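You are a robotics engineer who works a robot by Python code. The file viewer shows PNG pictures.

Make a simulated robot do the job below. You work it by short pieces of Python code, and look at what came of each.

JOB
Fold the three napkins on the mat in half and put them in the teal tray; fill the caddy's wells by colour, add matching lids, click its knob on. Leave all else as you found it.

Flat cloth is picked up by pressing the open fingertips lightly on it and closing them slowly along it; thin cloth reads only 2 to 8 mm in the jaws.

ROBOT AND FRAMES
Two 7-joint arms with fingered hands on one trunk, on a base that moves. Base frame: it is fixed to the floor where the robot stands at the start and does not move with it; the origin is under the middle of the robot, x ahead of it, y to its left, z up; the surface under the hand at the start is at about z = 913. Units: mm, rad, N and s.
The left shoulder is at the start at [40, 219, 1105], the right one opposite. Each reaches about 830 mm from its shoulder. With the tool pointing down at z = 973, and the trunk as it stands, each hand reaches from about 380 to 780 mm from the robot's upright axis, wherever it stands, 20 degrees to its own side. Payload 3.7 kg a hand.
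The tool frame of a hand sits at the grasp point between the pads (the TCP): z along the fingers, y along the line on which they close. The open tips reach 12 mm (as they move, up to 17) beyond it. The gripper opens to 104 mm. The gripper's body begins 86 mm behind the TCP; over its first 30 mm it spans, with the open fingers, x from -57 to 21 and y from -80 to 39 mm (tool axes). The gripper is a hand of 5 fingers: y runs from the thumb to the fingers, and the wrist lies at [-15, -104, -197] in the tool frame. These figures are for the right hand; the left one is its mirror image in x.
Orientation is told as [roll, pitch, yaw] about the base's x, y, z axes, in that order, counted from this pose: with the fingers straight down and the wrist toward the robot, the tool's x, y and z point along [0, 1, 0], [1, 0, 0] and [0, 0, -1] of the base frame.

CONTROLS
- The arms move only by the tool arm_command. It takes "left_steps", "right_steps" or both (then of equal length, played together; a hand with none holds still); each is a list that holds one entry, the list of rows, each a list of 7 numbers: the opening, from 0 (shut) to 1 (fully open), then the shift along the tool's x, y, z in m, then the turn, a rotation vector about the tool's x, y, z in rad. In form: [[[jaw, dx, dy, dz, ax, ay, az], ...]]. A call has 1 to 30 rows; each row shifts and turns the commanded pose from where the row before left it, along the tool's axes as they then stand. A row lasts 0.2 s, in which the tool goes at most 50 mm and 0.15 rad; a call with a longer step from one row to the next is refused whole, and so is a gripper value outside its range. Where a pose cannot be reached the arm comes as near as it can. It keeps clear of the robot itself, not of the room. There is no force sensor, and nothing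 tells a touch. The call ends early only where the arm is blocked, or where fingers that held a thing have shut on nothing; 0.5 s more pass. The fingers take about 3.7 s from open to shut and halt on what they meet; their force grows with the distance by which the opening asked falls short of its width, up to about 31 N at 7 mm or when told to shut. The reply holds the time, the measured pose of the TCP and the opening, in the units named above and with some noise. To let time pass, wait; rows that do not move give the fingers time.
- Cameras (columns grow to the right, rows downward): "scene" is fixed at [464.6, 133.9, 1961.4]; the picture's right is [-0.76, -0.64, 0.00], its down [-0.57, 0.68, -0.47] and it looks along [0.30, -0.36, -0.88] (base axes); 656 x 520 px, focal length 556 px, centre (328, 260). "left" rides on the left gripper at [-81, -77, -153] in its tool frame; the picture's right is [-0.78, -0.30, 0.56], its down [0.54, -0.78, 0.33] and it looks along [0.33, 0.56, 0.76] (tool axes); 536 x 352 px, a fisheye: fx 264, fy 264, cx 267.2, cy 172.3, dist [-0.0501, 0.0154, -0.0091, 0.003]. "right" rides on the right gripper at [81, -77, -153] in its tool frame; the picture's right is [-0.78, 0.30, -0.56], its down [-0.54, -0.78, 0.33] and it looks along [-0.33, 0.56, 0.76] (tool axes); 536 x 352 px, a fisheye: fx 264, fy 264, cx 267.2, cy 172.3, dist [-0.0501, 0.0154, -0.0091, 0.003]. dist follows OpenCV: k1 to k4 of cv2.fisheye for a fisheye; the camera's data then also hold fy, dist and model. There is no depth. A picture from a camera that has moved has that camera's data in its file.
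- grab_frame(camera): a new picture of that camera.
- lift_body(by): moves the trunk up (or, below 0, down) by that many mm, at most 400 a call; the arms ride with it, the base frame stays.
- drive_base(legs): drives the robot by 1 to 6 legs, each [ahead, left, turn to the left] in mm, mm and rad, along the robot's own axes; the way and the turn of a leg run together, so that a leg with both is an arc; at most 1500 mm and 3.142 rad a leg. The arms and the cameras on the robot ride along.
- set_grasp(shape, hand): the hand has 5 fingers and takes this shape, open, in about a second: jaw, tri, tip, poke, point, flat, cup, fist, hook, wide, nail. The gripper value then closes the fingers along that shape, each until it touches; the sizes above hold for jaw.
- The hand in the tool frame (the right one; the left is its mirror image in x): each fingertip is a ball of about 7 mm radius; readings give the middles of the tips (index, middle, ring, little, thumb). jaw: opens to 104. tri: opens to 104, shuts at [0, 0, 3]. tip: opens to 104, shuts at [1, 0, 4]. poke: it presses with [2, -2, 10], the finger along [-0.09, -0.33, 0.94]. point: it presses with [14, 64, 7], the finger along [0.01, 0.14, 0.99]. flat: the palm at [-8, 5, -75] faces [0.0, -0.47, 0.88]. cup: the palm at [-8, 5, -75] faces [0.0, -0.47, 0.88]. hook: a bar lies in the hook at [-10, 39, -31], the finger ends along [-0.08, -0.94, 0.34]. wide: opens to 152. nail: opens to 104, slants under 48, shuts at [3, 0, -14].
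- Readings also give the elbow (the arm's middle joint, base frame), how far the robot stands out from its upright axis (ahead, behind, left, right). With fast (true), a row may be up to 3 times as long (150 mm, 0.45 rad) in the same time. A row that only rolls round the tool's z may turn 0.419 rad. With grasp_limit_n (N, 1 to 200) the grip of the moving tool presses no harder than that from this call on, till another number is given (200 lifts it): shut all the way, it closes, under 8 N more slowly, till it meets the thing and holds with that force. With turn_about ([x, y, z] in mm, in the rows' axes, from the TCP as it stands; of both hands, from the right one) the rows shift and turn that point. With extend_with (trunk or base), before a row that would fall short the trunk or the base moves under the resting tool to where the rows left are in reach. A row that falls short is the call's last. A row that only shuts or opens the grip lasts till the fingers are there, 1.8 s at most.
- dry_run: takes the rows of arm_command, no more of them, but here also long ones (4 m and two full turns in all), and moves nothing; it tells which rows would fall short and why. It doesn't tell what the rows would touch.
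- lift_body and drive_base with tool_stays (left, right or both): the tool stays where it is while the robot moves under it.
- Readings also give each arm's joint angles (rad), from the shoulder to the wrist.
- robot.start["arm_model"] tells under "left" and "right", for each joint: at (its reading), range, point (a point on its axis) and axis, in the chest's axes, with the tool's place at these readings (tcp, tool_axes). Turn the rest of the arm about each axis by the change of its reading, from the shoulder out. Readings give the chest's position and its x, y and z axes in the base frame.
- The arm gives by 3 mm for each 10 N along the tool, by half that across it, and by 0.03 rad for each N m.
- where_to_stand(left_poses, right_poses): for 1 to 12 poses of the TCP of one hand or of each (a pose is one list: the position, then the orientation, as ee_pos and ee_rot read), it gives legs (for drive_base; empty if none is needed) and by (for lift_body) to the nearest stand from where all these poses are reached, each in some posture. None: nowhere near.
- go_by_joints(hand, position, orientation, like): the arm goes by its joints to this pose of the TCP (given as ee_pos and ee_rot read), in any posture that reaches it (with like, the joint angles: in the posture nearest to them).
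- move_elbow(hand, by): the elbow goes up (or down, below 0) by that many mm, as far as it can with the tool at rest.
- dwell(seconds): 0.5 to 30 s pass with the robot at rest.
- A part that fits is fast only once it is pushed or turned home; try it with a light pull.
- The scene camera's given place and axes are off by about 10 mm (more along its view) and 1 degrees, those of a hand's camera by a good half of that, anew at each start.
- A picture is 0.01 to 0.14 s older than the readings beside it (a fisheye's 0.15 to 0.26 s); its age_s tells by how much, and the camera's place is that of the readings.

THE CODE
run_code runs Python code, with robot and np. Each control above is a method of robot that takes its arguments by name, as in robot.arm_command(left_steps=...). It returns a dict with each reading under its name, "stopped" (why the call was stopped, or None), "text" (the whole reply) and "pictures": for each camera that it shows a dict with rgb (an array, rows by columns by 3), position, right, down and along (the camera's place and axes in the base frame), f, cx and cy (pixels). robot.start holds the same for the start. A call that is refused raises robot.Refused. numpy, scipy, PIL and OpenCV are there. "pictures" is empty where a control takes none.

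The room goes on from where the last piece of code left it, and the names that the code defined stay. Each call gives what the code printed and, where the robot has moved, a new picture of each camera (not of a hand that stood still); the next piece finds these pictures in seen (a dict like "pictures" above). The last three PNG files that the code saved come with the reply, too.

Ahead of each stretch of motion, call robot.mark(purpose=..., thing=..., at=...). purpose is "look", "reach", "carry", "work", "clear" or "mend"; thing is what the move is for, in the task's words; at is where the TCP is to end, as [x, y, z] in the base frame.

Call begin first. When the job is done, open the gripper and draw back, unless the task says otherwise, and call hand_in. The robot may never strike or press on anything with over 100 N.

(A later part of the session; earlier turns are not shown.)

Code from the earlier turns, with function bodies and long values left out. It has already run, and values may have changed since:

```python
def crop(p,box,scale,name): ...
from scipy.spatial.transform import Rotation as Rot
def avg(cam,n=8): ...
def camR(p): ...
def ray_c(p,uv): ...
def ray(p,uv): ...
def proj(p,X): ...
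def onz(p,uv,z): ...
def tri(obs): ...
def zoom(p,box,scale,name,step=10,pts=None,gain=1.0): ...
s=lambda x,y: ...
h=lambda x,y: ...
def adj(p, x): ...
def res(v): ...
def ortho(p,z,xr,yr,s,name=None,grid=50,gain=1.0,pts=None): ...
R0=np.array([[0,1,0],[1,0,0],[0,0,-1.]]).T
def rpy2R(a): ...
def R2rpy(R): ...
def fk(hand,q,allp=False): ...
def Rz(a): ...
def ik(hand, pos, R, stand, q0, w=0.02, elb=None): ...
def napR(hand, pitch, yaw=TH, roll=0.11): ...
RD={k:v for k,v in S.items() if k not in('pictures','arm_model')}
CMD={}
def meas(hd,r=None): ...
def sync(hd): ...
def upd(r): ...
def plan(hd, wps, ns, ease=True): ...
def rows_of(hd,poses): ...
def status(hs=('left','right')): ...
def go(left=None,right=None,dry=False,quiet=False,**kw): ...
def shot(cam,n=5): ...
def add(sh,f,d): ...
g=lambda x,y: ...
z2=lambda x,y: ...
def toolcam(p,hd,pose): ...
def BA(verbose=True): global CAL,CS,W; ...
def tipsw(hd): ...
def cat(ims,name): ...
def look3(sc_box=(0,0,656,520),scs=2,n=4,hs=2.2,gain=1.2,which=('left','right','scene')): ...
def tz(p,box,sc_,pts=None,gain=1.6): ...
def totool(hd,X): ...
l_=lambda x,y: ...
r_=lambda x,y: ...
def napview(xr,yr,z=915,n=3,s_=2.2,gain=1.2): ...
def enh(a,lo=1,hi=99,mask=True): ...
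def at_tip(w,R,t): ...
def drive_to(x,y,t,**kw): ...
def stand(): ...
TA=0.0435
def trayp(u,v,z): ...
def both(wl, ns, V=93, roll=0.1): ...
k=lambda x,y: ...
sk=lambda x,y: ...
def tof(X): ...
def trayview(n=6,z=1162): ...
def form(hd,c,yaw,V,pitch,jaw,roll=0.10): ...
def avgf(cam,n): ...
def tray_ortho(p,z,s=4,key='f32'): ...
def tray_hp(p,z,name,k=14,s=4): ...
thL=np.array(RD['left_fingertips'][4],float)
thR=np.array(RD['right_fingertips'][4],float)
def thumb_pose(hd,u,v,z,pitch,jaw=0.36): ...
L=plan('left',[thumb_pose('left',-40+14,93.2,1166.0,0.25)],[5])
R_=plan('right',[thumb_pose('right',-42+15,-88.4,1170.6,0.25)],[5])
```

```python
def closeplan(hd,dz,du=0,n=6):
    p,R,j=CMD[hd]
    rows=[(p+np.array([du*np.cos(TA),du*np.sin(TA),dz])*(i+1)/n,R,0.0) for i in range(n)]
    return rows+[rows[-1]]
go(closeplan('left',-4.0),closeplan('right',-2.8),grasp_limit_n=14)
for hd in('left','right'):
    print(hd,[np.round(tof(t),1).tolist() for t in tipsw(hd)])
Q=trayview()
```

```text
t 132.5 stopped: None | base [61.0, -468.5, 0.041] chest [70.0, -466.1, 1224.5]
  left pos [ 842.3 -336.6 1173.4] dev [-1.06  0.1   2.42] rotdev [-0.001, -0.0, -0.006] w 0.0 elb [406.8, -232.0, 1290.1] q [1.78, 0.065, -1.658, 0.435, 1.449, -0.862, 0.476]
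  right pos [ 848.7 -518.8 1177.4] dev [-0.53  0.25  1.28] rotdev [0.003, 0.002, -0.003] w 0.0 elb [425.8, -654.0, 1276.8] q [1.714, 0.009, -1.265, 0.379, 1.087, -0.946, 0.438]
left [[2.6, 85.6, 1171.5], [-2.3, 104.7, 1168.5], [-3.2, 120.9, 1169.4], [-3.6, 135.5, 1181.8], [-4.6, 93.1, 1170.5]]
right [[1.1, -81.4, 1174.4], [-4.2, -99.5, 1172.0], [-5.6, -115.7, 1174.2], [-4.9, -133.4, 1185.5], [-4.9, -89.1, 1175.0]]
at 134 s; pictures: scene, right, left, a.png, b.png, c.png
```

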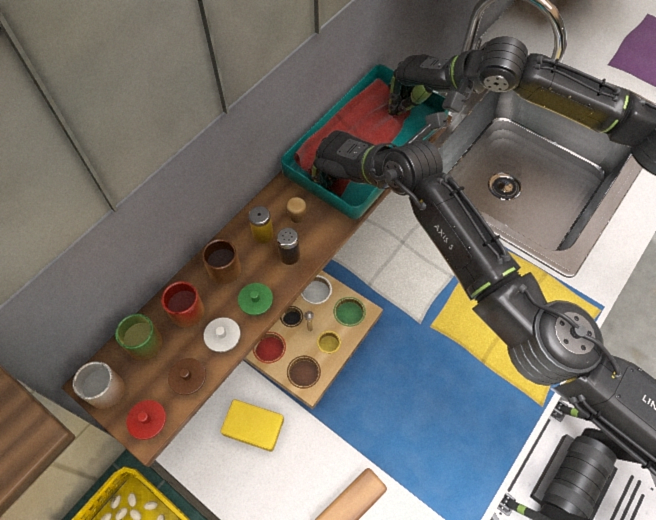

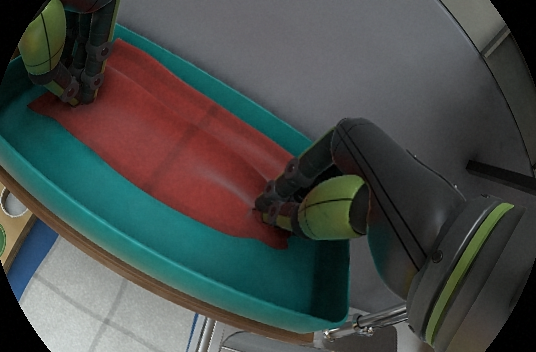

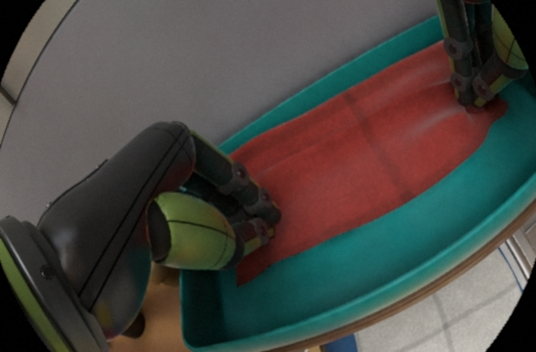

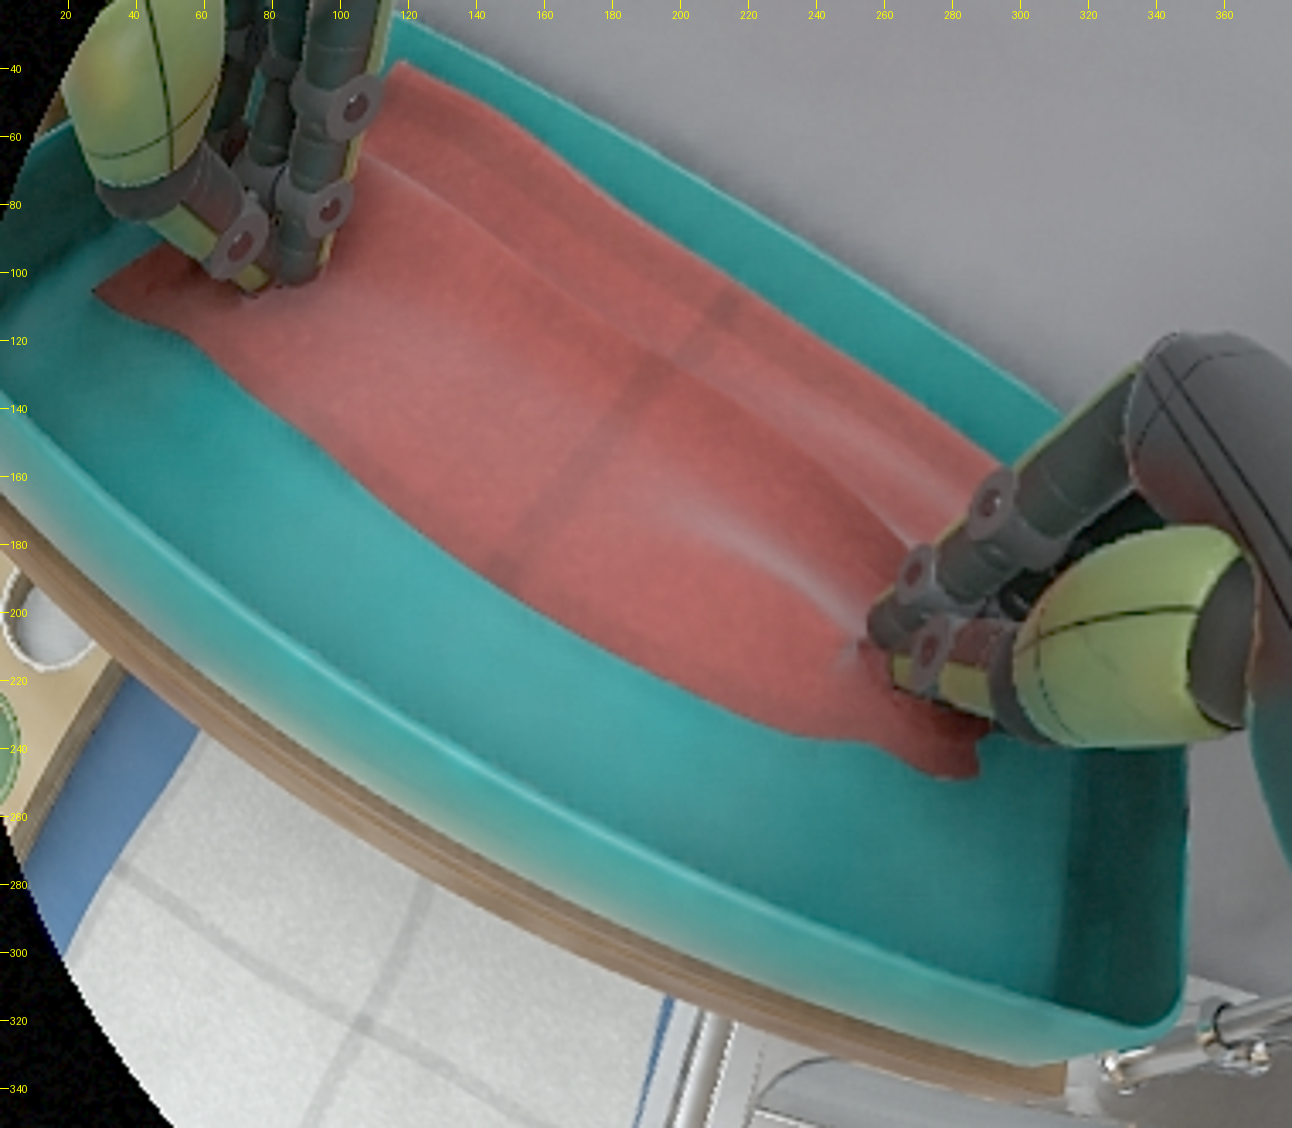

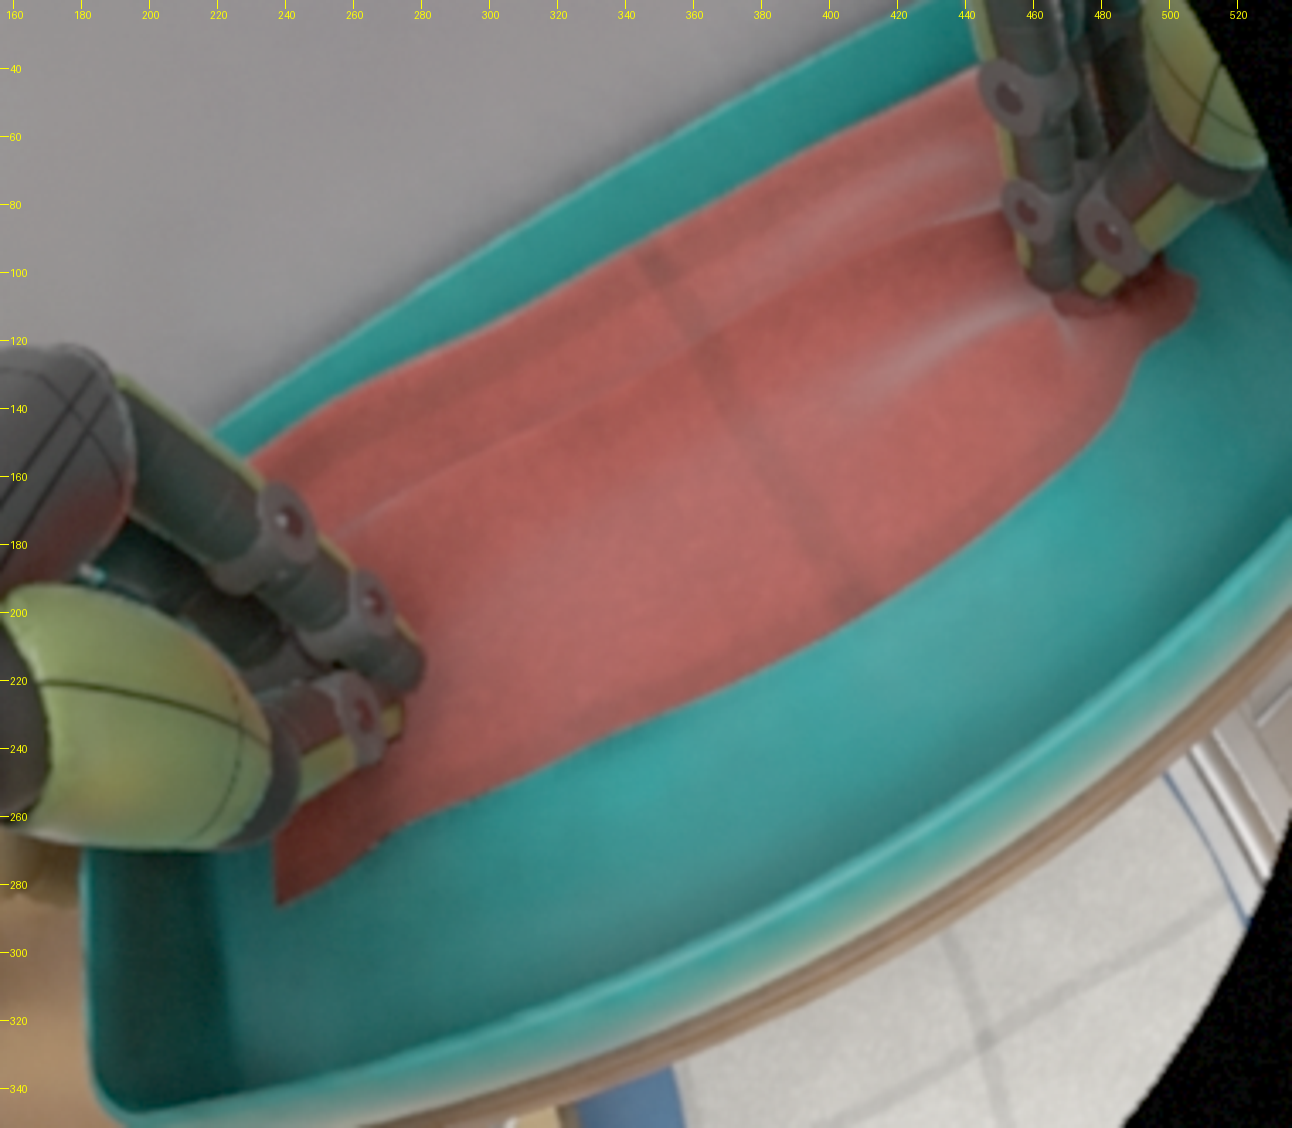

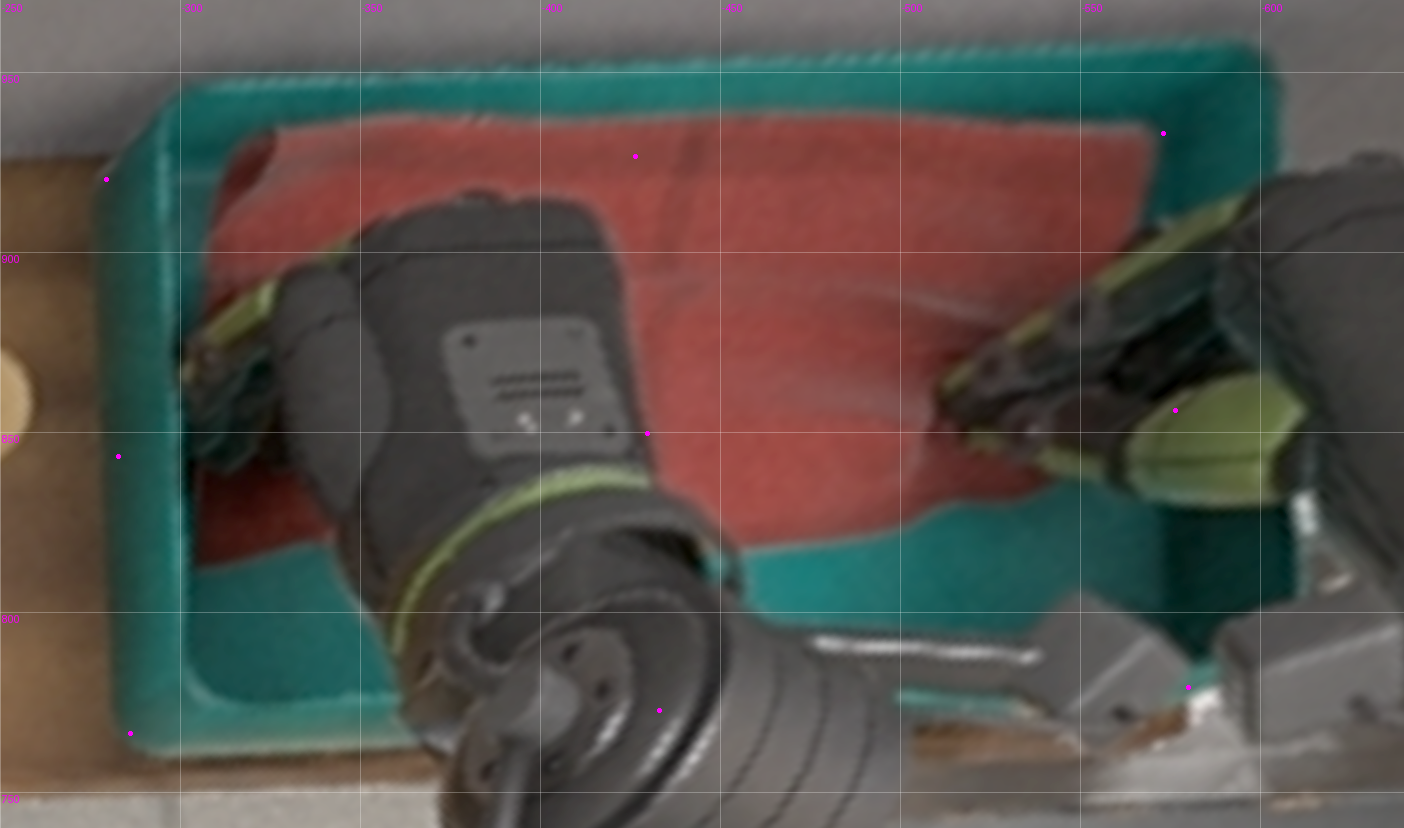

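```python
L=plan('left',[(CMD['left'][0]+Rz(TA)@np.array([-8,0,22]),None,0)],[4]); R_=plan('right',[(CMD['right'][0]+Rz(TA)@np.array([-8,0,22]),None,0)],[4])
go(L,R_)
Q=trayview()
```

```text
t 137.9 stopped: None | base [61.0, -468.5, 0.041] chest [70.8, -465.6, 1224.5]
  left pos [ 833.2 -337.1 1193.3] dev [-2.17 -0.05  0.32] rotdev [-0.003, 0.002, -0.003] w 0.0 elb [403.0, -218.0, 1302.0] q [1.822, 0.112, -1.656, 0.532, 1.426, -0.904, 0.534]
  right pos [ 839.8 -519.7 1197.2] dev [-1.44 -0.3  -0.92] rotdev [0.001, 0.004, -0.001] w 0.0 elb [425.8, -671.0, 1283.0] q [1.735, 0.059, -1.264, 0.49, 1.068, -1.009, 0.492]
at 139 s; pictures: scene, right, left, a.png, b.png, c.png
```

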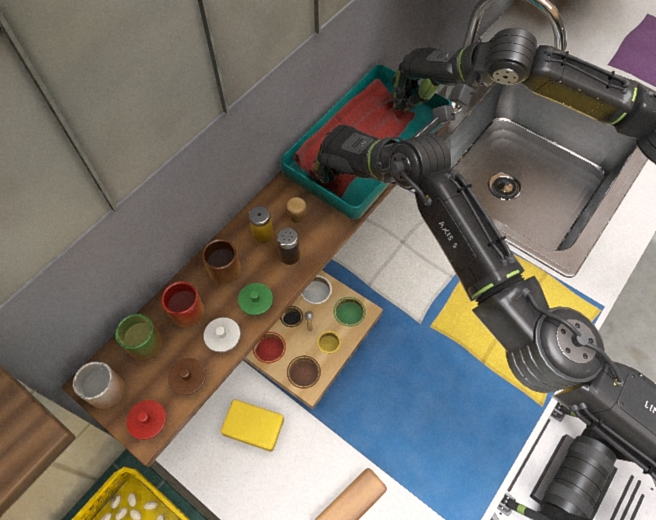

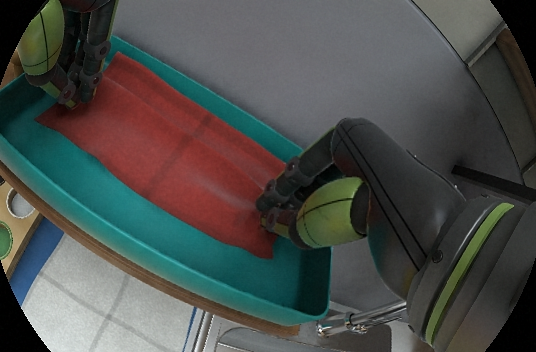

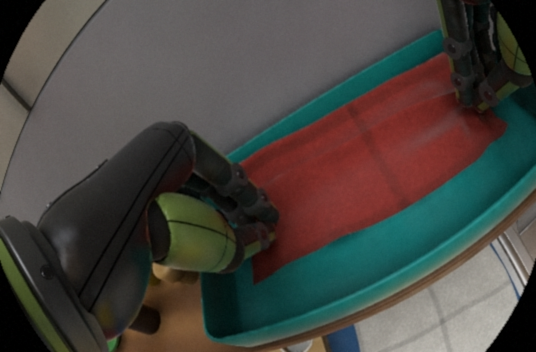

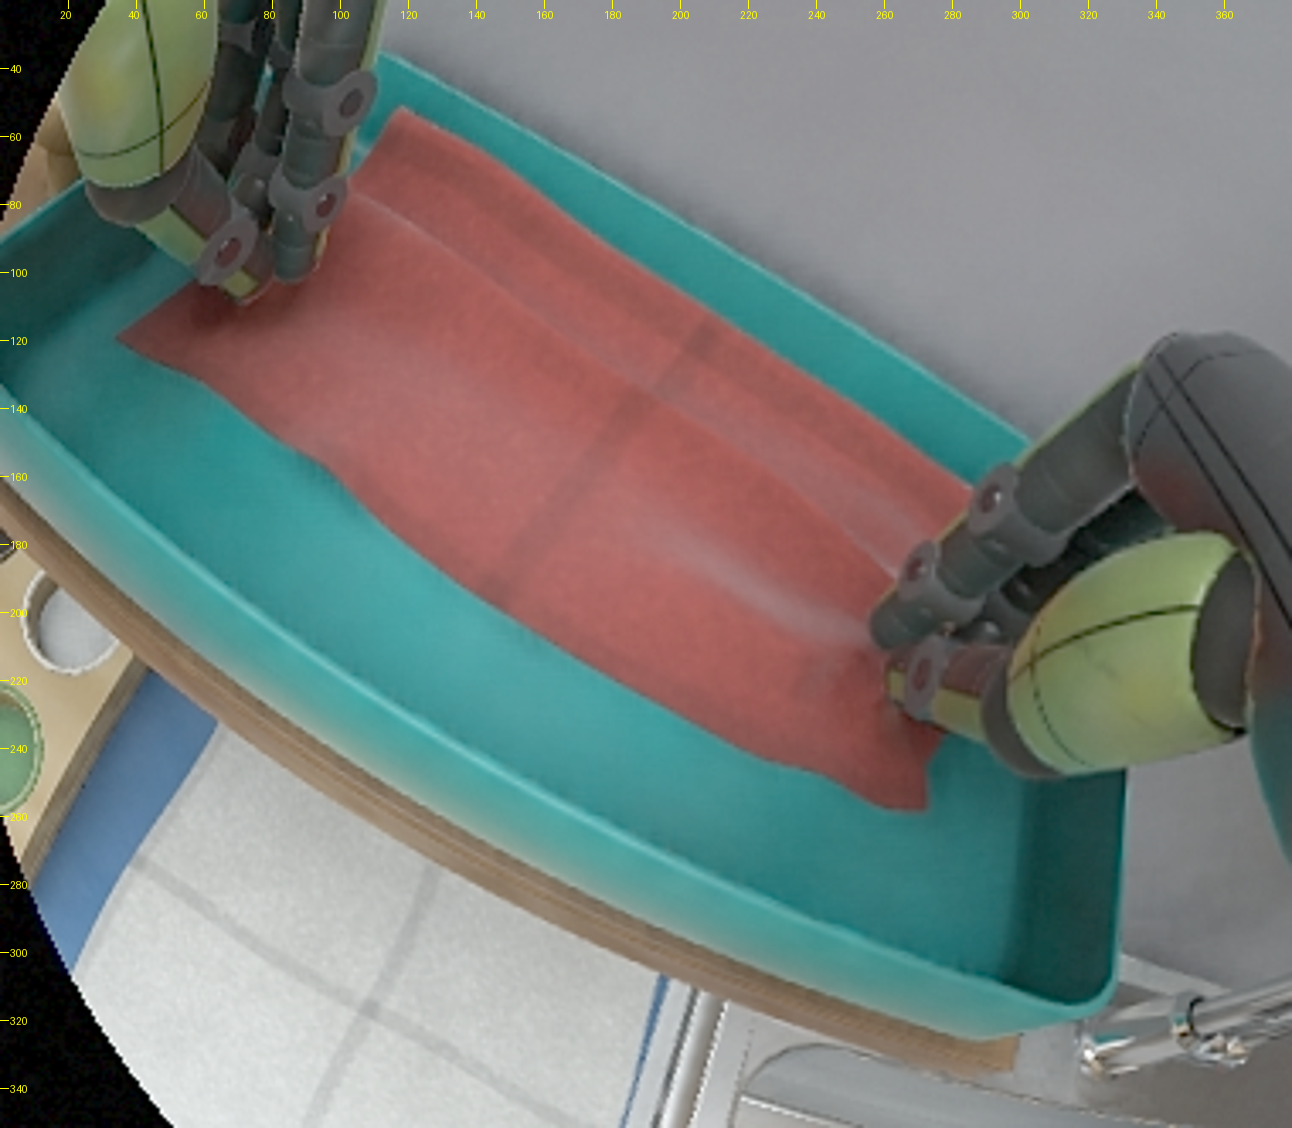

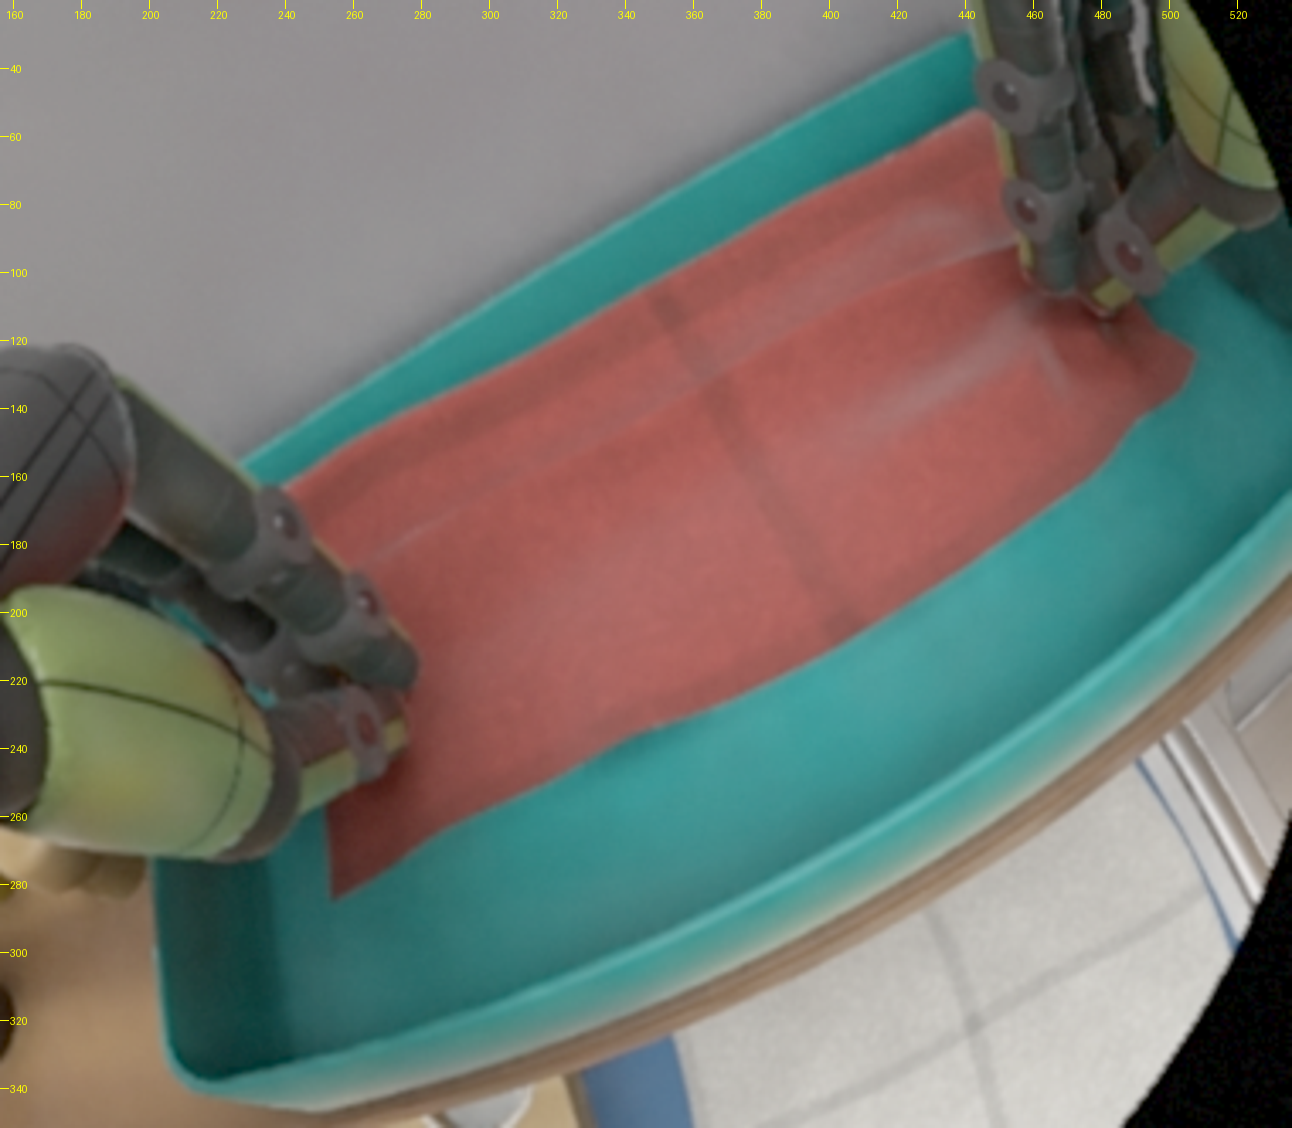

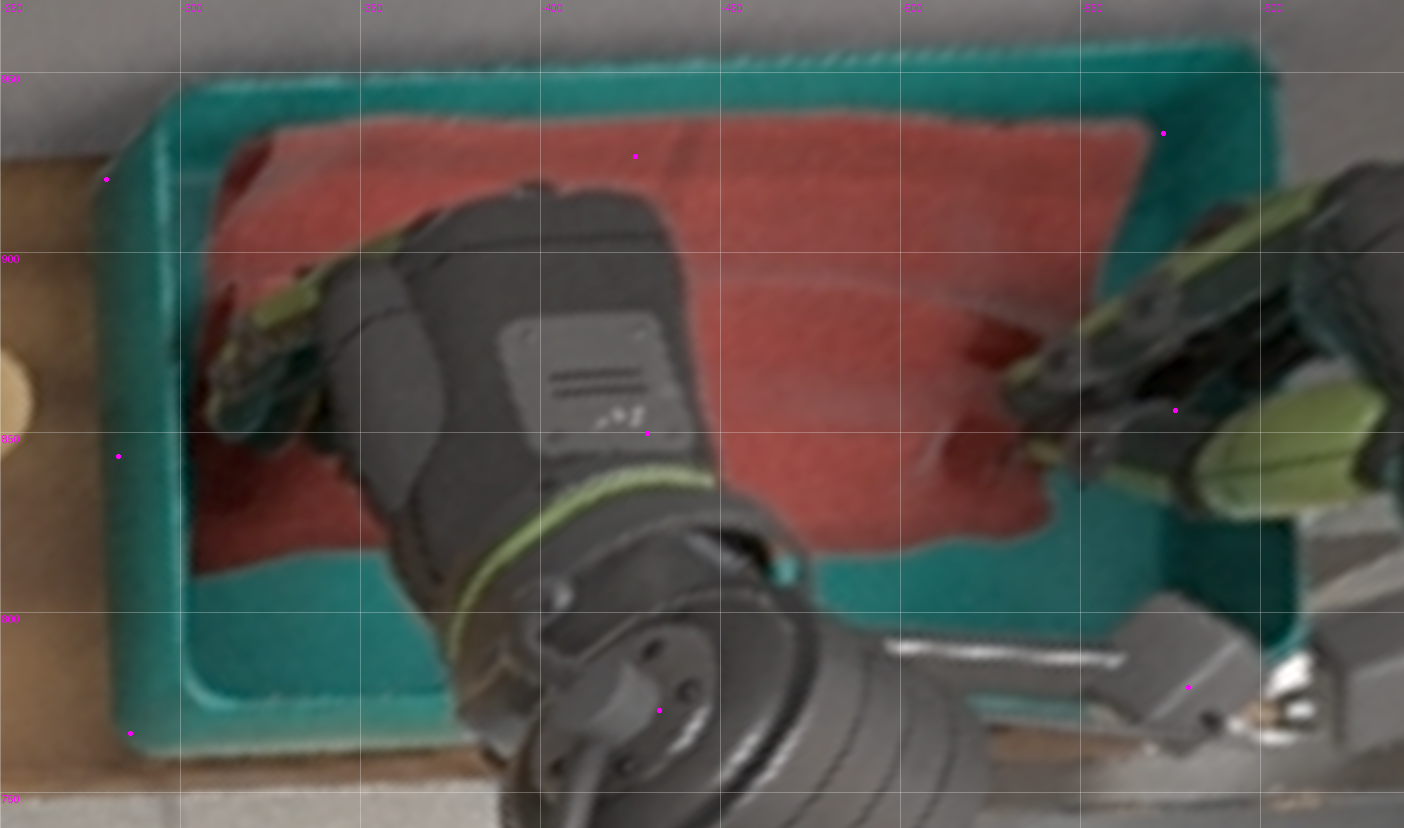

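```python
for k,v in RD.items():
    if k not in('text',): print(k,v)
am=robot.start['arm_model']
for hd in('left','right'):
    print(hd,[j['range'] for j in am[hd]['joints']] if 'joints' in am[hd] else am[hd])
def pose7(p,R): return list(map(float,p))+list(map(float,R2rpy(R)))
for pit in(0.14,0.10,0.06,0.0):
    r=robot.where_to_stand(left_poses=[pose7(trayp(-24,92,1170),napR('left',pit,TA,0.1))],right_poses=[pose7(trayp(-24,-86,1173),napR('right',pit,TA,0.1))])
    print(pit,r['text'])
```

```text
stopped None
time_s 137.9
left_ee_pos [833.2, -337.1, 1193.3]
left_ee_rot [-0.103, -0.248, 0.041]
left_gripper_width 0.0
left_shape jaw
left_fingertips [[-6.4, 4.7, 4.6], [10.7, 2.3, 3.8], [27.9, 3.0, 0.9], [42.4, 6.3, -12.2], [-0.7, -3.5, 1.8]]
left_joint angles [1.822, 0.112, -1.656, 0.532, 1.426, -0.904, 0.534]
left_elbow [403.0, -218.0, 1302.0]
right_ee_pos [839.8, -519.7, 1197.2]
right_ee_rot [0.101, -0.246, 0.042]
right_gripper_width 0.0
right_shape jaw
right_fingertips [[5.7, 5.0, 4.2], [-10.5, 3.1, 4.4], [-27.7, 3.5, 0.2], [-41.7, 5.0, -11.8], [-1.2, -3.3, 3.1]]
right_joint angles [1.735, 0.059, -1.264, 0.49, 1.068, -1.009, 0.492]
right_elbow [425.8, -671.0, 1283.0]
trunk travel left (down, up) [-461.0, 10.0]
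robot x, y, heading [61.0, -468.5, 0.041]
stands out [810.0, 290.0, 300.0, 290.0]
chest position [70.8, -465.6, 1224.5]
chest axes [[0.9992, 0.0404, -0.0045], [-0.0404, 0.9992, -0.0001], [0.0045, 0.0003, 1.0]]
left joints allow a turn about the tool's z of [0.349, -0.349]
right joints allow a turn about the tool's z of [0.349, -0.349]
stopped in row 2 (right hand) the held thing left the tool; the commanded pose is now the measured one
stopped in row 3 (right hand) the held thing left the tool; the commanded pose is now the measured one
left {'at': [2.37661, 0.403, -1.54863, 1.2425, 1.68896, -1.69681, 0.85451], 'range': [[-1.15192, 2.96706], [-0.40143, 2.56563], [-2.56563, 2.56563], [0.03491, 2.51327], [-2.86234, 2.86234], [-2.00713, 2.00713], [-3.00197, 3.00197]], 'point': [[38.6, 151.3, 0.5], [38.6, 219.8, 0.5], [99.1, 257.2, 63.7], [245.4, 325.9, 217.2], [297.7, 269.6, 274.4], [386.6, 121.5, 373.4], [419.6, 121.2, 329.5]], 'axis': [[0.0, -1.0, 0.0006], [-0.7224, 0.0004, 0.6915], [-0.6361, -0.3926, -0.6643], [0.7282, -0.0208, -0.6851], [-0.4465, 0.7439, -0.4973], [-0.6022, -0.6609, -0.4479], [-0.6005, 0.0052, 0.7996]], 'slides': [False, False, False, False, False, False, False], 'tcp': [490.7, 105.1, 176.1], 'tool_axes': [[-0.0014, 1.0, -0.0076], [1.0, 0.0014, -0.0017], [-0.0017, -0.0076, -1.0]]}
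right {'at': [-0.35343, 2.56406, 1.23622, 1.01351, 1.97606, -1.81514, 0.4023], 'range': [[-1.15192, 2.96706], [-0.40143, 2.56563], [-2.56563, 2.56563], [0.03491, 2.51327], [-2.86234, 2.86234], [-2.00713, 2.00713], [-3.00197, 3.00197]], 'point': [[38.6, -150.0, 0.7], [38.6, -218.5, 0.8], [66.1, -270.4, 75.6], [139.9, -375.7, 257.7], [192.7, -357.4, 335.6], [305.2, -281.0, 481.0], [338.4, -281.1, 437.1]], 'axis': [[0.0, -1.0, 0.0006], [-0.9386, 0.0002, 0.3449], [0.289, -0.5454, 0.7868], [-0.8248, 0.2754, 0.4939], [0.5653, 0.3834, 0.7303], [0.3144, -0.9187, 0.239], [0.6032, -0.0011, -0.7976]], 'slides': [False, False, False, False, False, False, False], 'tcp': [410.0, -266.4, 283.9], 'tool_axes': [[-0.0023, 1.0, -0.003], [1.0, 0.0023, 0.0017], [0.0017, -0.003, -1.0]]}
0.14 legs: None
by: None
0.1 legs: None
by: None
0.06 legs: None
by: None
0.0 legs: None
by: None
at 139 s; pictures: scene
```

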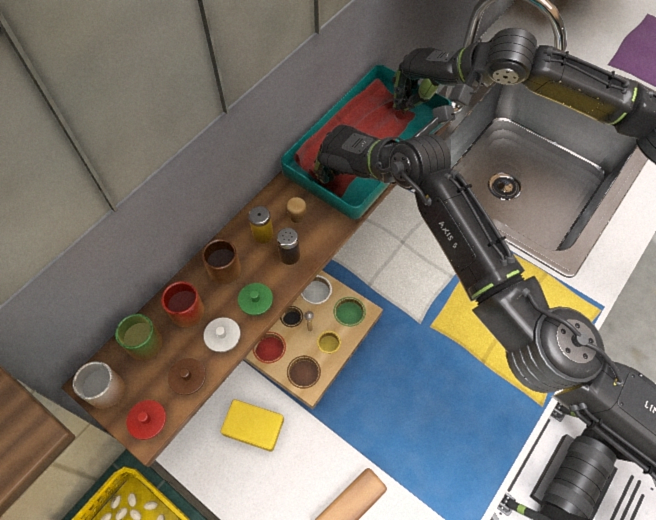

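```python
def genR(hand,psi,lam,pitch,yaw=None):
    # psi: toe-in; lam: wrist leaning to the index side about the closing axis; pitch: closing axis' slope (fingers higher)
    sg=1 if hand=='right' else -1
    yaw=TA if yaw is None else yaw
    return Rz(yaw+sg*psi)@Rot.from_euler('y',-pitch).as_matrix()@Rot.from_euler('x',-sg*lam).as_matrix()@R0
def sw_dist(hand,p,R,st):
    sg=1 if hand=='right' else -1
    w=p+R@np.array([-15*sg,-104,-197]); s=np.array([st[0],st[1],st[3]])+Rz(st[2])@np.array([38.6,-219*sg,0.5])
    return np.linalg.norm(w-s)
st=(69.5,-466,0.041,1224.5)
for hd in('left','right'):
    p,R=meas(hd); print(hd,'now',sw_dist(hd,p,R,st),RD[hd+'_joint angles'][3])
for hd,v,z in(('left',92,1172),('right',-86,1175)):
  for u in(-28,-22):
    for pit in(0.14,0.1,0.06):
        p=trayp(u,v,z);R=genR(hd,0,-0.1,pit); q,e,er,_=ik(hd,p,R,st,np.array(RD[hd+'_joint angles']))
        print(hd,u,pit,round(sw_dist(hd,p,R,st),1),np.round(q,2),round(e,1),round(er,3))
for hd,v,z in(('left',95,1172),('right',-85,1175)):
    for psi,lam in((0.5,0.3),(0.6,0.4),(0.7,0.45),(0.8,0.5),(0.8,0.6)):
        p=trayp(-10,v,z);R=genR(hd,psi,lam,0.06); q,e,er,_=ik(hd,p,R,st,np.array(RD[hd+'_joint angles']))
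        sg=1 if hd=='right' else -1
        print(hd,psi,lam,round(sw_dist(hd,p,R,st),1),np.round(q,2),round(e,1),round(er,3),'cam',np.round(tof(p+R@np.array([81*sg,-77,-153]))))
```

```text
left now 602.0567545309511 0.532
right now 604.3925007928425 0.49
left -28 0.14 603.7 [ 1.79  0.07 -1.64  0.45  1.48 -0.99  0.47] 0.0 0.0
left -28 0.1 611.7 [ 1.79 -0.08 -1.57  0.14  1.53 -1.04  0.27] 0.1 0.001
left -28 0.06 619.9 [ 1.79 -0.08 -1.54  0.13  1.51 -1.06  0.27] 4.0 0.021
left -22 0.14 609.5 [ 1.78 -0.01 -1.6   0.3   1.5  -0.99  0.37] 0.0 0.0
left -22 0.1 617.5 [ 1.78 -0.08 -1.56  0.13  1.52 -1.02  0.27] 2.9 0.015
left -22 0.06 625.7 [ 1.78 -0.08 -1.54  0.13  1.5  -1.04  0.27] 6.8 0.035
right -28 0.14 607.0 [ 1.73  0.   -1.24  0.38  1.12 -1.07  0.42] 0.0 0.0
right -28 0.1 615.1 [ 1.77 -0.11 -1.2   0.13  1.16 -1.06  0.28] 1.6 0.008
right -28 0.06 623.3 [ 1.77 -0.11 -1.19  0.13  1.16 -1.08  0.28] 5.5 0.029
right -22 0.14 612.8 [ 1.76 -0.11 -1.2   0.13  1.15 -1.02  0.28] 0.5 0.002
right -22 0.1 620.9 [ 1.76 -0.11 -1.2   0.13  1.15 -1.04  0.28] 4.4 0.023
right -22 0.06 629.0 [ 1.76 -0.1  -1.19  0.13  1.16 -1.06  0.28] 8.3 0.043
left 0.5 0.3 632.6 [ 1.77 -0.1  -1.52  0.13  1.49 -0.97 -0.34] 10.3 0.052 cam [-143.   28. 1289.]
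left 0.6 0.4 624.3 [ 1.77 -0.11 -1.54  0.13  1.5  -0.95 -0.46] 6.3 0.032 cam [-155.   31. 1277.]
left 0.7 0.45 618.9 [ 1.77 -0.1  -1.52  0.13  1.53 -0.93 -0.59] 3.7 0.018 cam [-163.   42. 1270.]
left 0.8 0.5 613.3 [ 1.76 -0.09 -1.5   0.13  1.57 -0.92 -0.73] 0.9 0.005 cam [-171.   54. 1263.]
left 0.8 0.6 601.9 [ 1.78  0.05 -1.65  0.49  1.47 -0.86 -0.47] 0.0 0.0 cam [-177.   47. 1248.]
right 0.5 0.3 636.9 [ 1.76 -0.13 -1.21  0.13  1.17 -0.98 -0.32] 12.3 0.062 cam [-143.  -18. 1292.]
right 0.6 0.4 628.6 [ 1.75 -0.14 -1.22  0.13  1.17 -0.96 -0.44] 8.4 0.042 cam [-155.  -21. 1280.]
right 0.7 0.45 623.1 [ 1.75 -0.13 -1.21  0.13  1.21 -0.95 -0.57] 5.7 0.028 cam [-163.  -32. 1273.]
right 0.8 0.5 617.4 [ 1.75 -0.12 -1.17  0.13  1.23 -0.93 -0.71] 2.9 0.014 cam [-171.  -44. 1266.]
right 0.8 0.6 606.3 [ 1.71 -0.02 -1.29  0.4   1.15 -0.93 -0.53] 0.0 0.0 cam [-177.  -37. 1251.]
at 139 s; pictures: none, as the robot has not moved
```

```python
for st_ in(st,(st[0],st[1],st[2],1233.5),(st[0]+6,st[1],st[2],1233.5)):
  print([ (hd,round(sw_dist(hd,trayp(-27,v,z),genR(hd,0,-0.17,0.095),st_),1)) for hd,v,z in(('left',88,1171),('right',-78,1174))])
ims=[]
for c in('left','right'):
    ims.append(ortho(Q[c],1163,(760,940),(-590,-280),2.3,'im',gain=1.6,grid=0,pts=[trayp(u,v,0) for u in(-77,-60,-40,-20,0,20,40,77) for v in(-147,-100,-78,0,88,100,147)]))
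cat(ims,'a.png')
```

```text
[('left', np.float64(611.8)), ('right', np.float64(615.6))]
[('left', np.float64(610.0)), ('right', np.float64(613.8))]
[('left', np.float64(604.2)), ('right', np.float64(608.0))]
at 139 s; pictures: a.png
```

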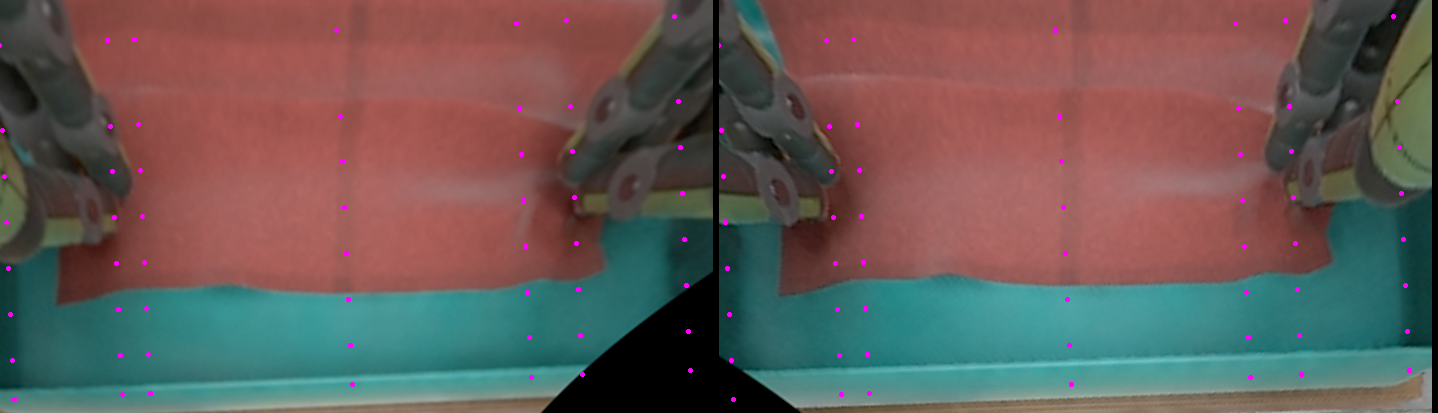

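```python
robot.mark(purpose='mend',thing='red napkin',at=trayp(-27,0,1172).tolist())
r=upd(robot.drive_base(legs=[[6,0,0]])); print(r['stopped'])
r=upd(robot.lift_body(by=9)); print(r['stopped'])
for hd in('left','right'):
    p,R=meas(hd); CMD[hd]=(p,R,0.0)
status()
TH36={'left':np.array([0.2,-25.3,2.8]),'right':np.array([0.3,-24.6,2.6])}
def tpose(hd,u,v,z,pitch,roll=0.17,jaw=0.36):
    R=genR(hd,0,-roll,pitch); return (at_tip(trayp(u,v,z),R,TH36[hd]),R,jaw)
L=plan('left',[tpose('left',-21,89,1186,0.25,0.14),tpose('left',-21.5,88,1171,0.24,0.15),tpose('left',-22,88,1166.1,0.24,0.15)],[7,3,2])
R_=plan('right',[tpose('right',-25,-80,1190,0.25,0.14),tpose('right',-25.5,-78,1175,0.24,0.15),tpose('right',-26,-78,1170.8,0.24,0.15)],[7,3,2])
go(L,R_)
for hd in('left','right'):
    print(hd,[np.round(tof(t),1).tolist() for t in tipsw(hd)])
Q=trayview()
```

```text
None
None
t 141.6 stopped: None | base [75.2, -463.1, 0.041] chest [76.9, -465.5, 1232.7]
  left pos [ 838.8 -336.1 1200.8] dev [0. 0. 0.] rotdev [0.0, 0.0, 0.0] w 0.0 elb [408.9, -216.0, 1310.9] q [1.826, 0.115, -1.67, 0.541, 1.436, -0.901, 0.539]
  right pos [ 845.6 -518.8 1205. ] dev [0. 0. 0.] rotdev [0.0, 0.0, 0.0] w 0.0 elb [432.1, -669.9, 1290.7] q [1.733, 0.058, -1.253, 0.492, 1.059, -1.012, 0.492]
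t 144.4 stopped: None | base [75.2, -463.1, 0.041] chest [75.4, -465.8, 1232.8]
  left pos [ 847.  -341.2 1177.7] dev [-0.67  0.38  2.87] rotdev [0.001, 0.004, -0.001] w 35.5 elb [414.0, -230.9, 1294.0] q [1.765, 0.066, -1.618, 0.424, 1.464, -0.86, 0.461]
  right pos [ 848.9 -509.  1181.5] dev [-1.42 -0.47  2.4 ] rotdev [0.002, -0.003, 0.002] w 35.0 elb [434.0, -667.0, 1275.9] q [1.684, 0.049, -1.227, 0.476, 1.065, -0.956, 0.489]
left [[28.5, 82.0, 1180.7], [27.8, 98.5, 1177.8], [27.6, 116.5, 1180.3], [27.1, 132.4, 1190.4], [-22.0, 88.6, 1168.4]]
right [[21.8, -72.6, 1185.8], [22.3, -88.8, 1182.4], [22.9, -106.8, 1184.3], [21.9, -123.8, 1193.3], [-29.0, -77.9, 1172.5]]
at 144 s; pictures: scene, right, left, a.png, b.png, c.png
```

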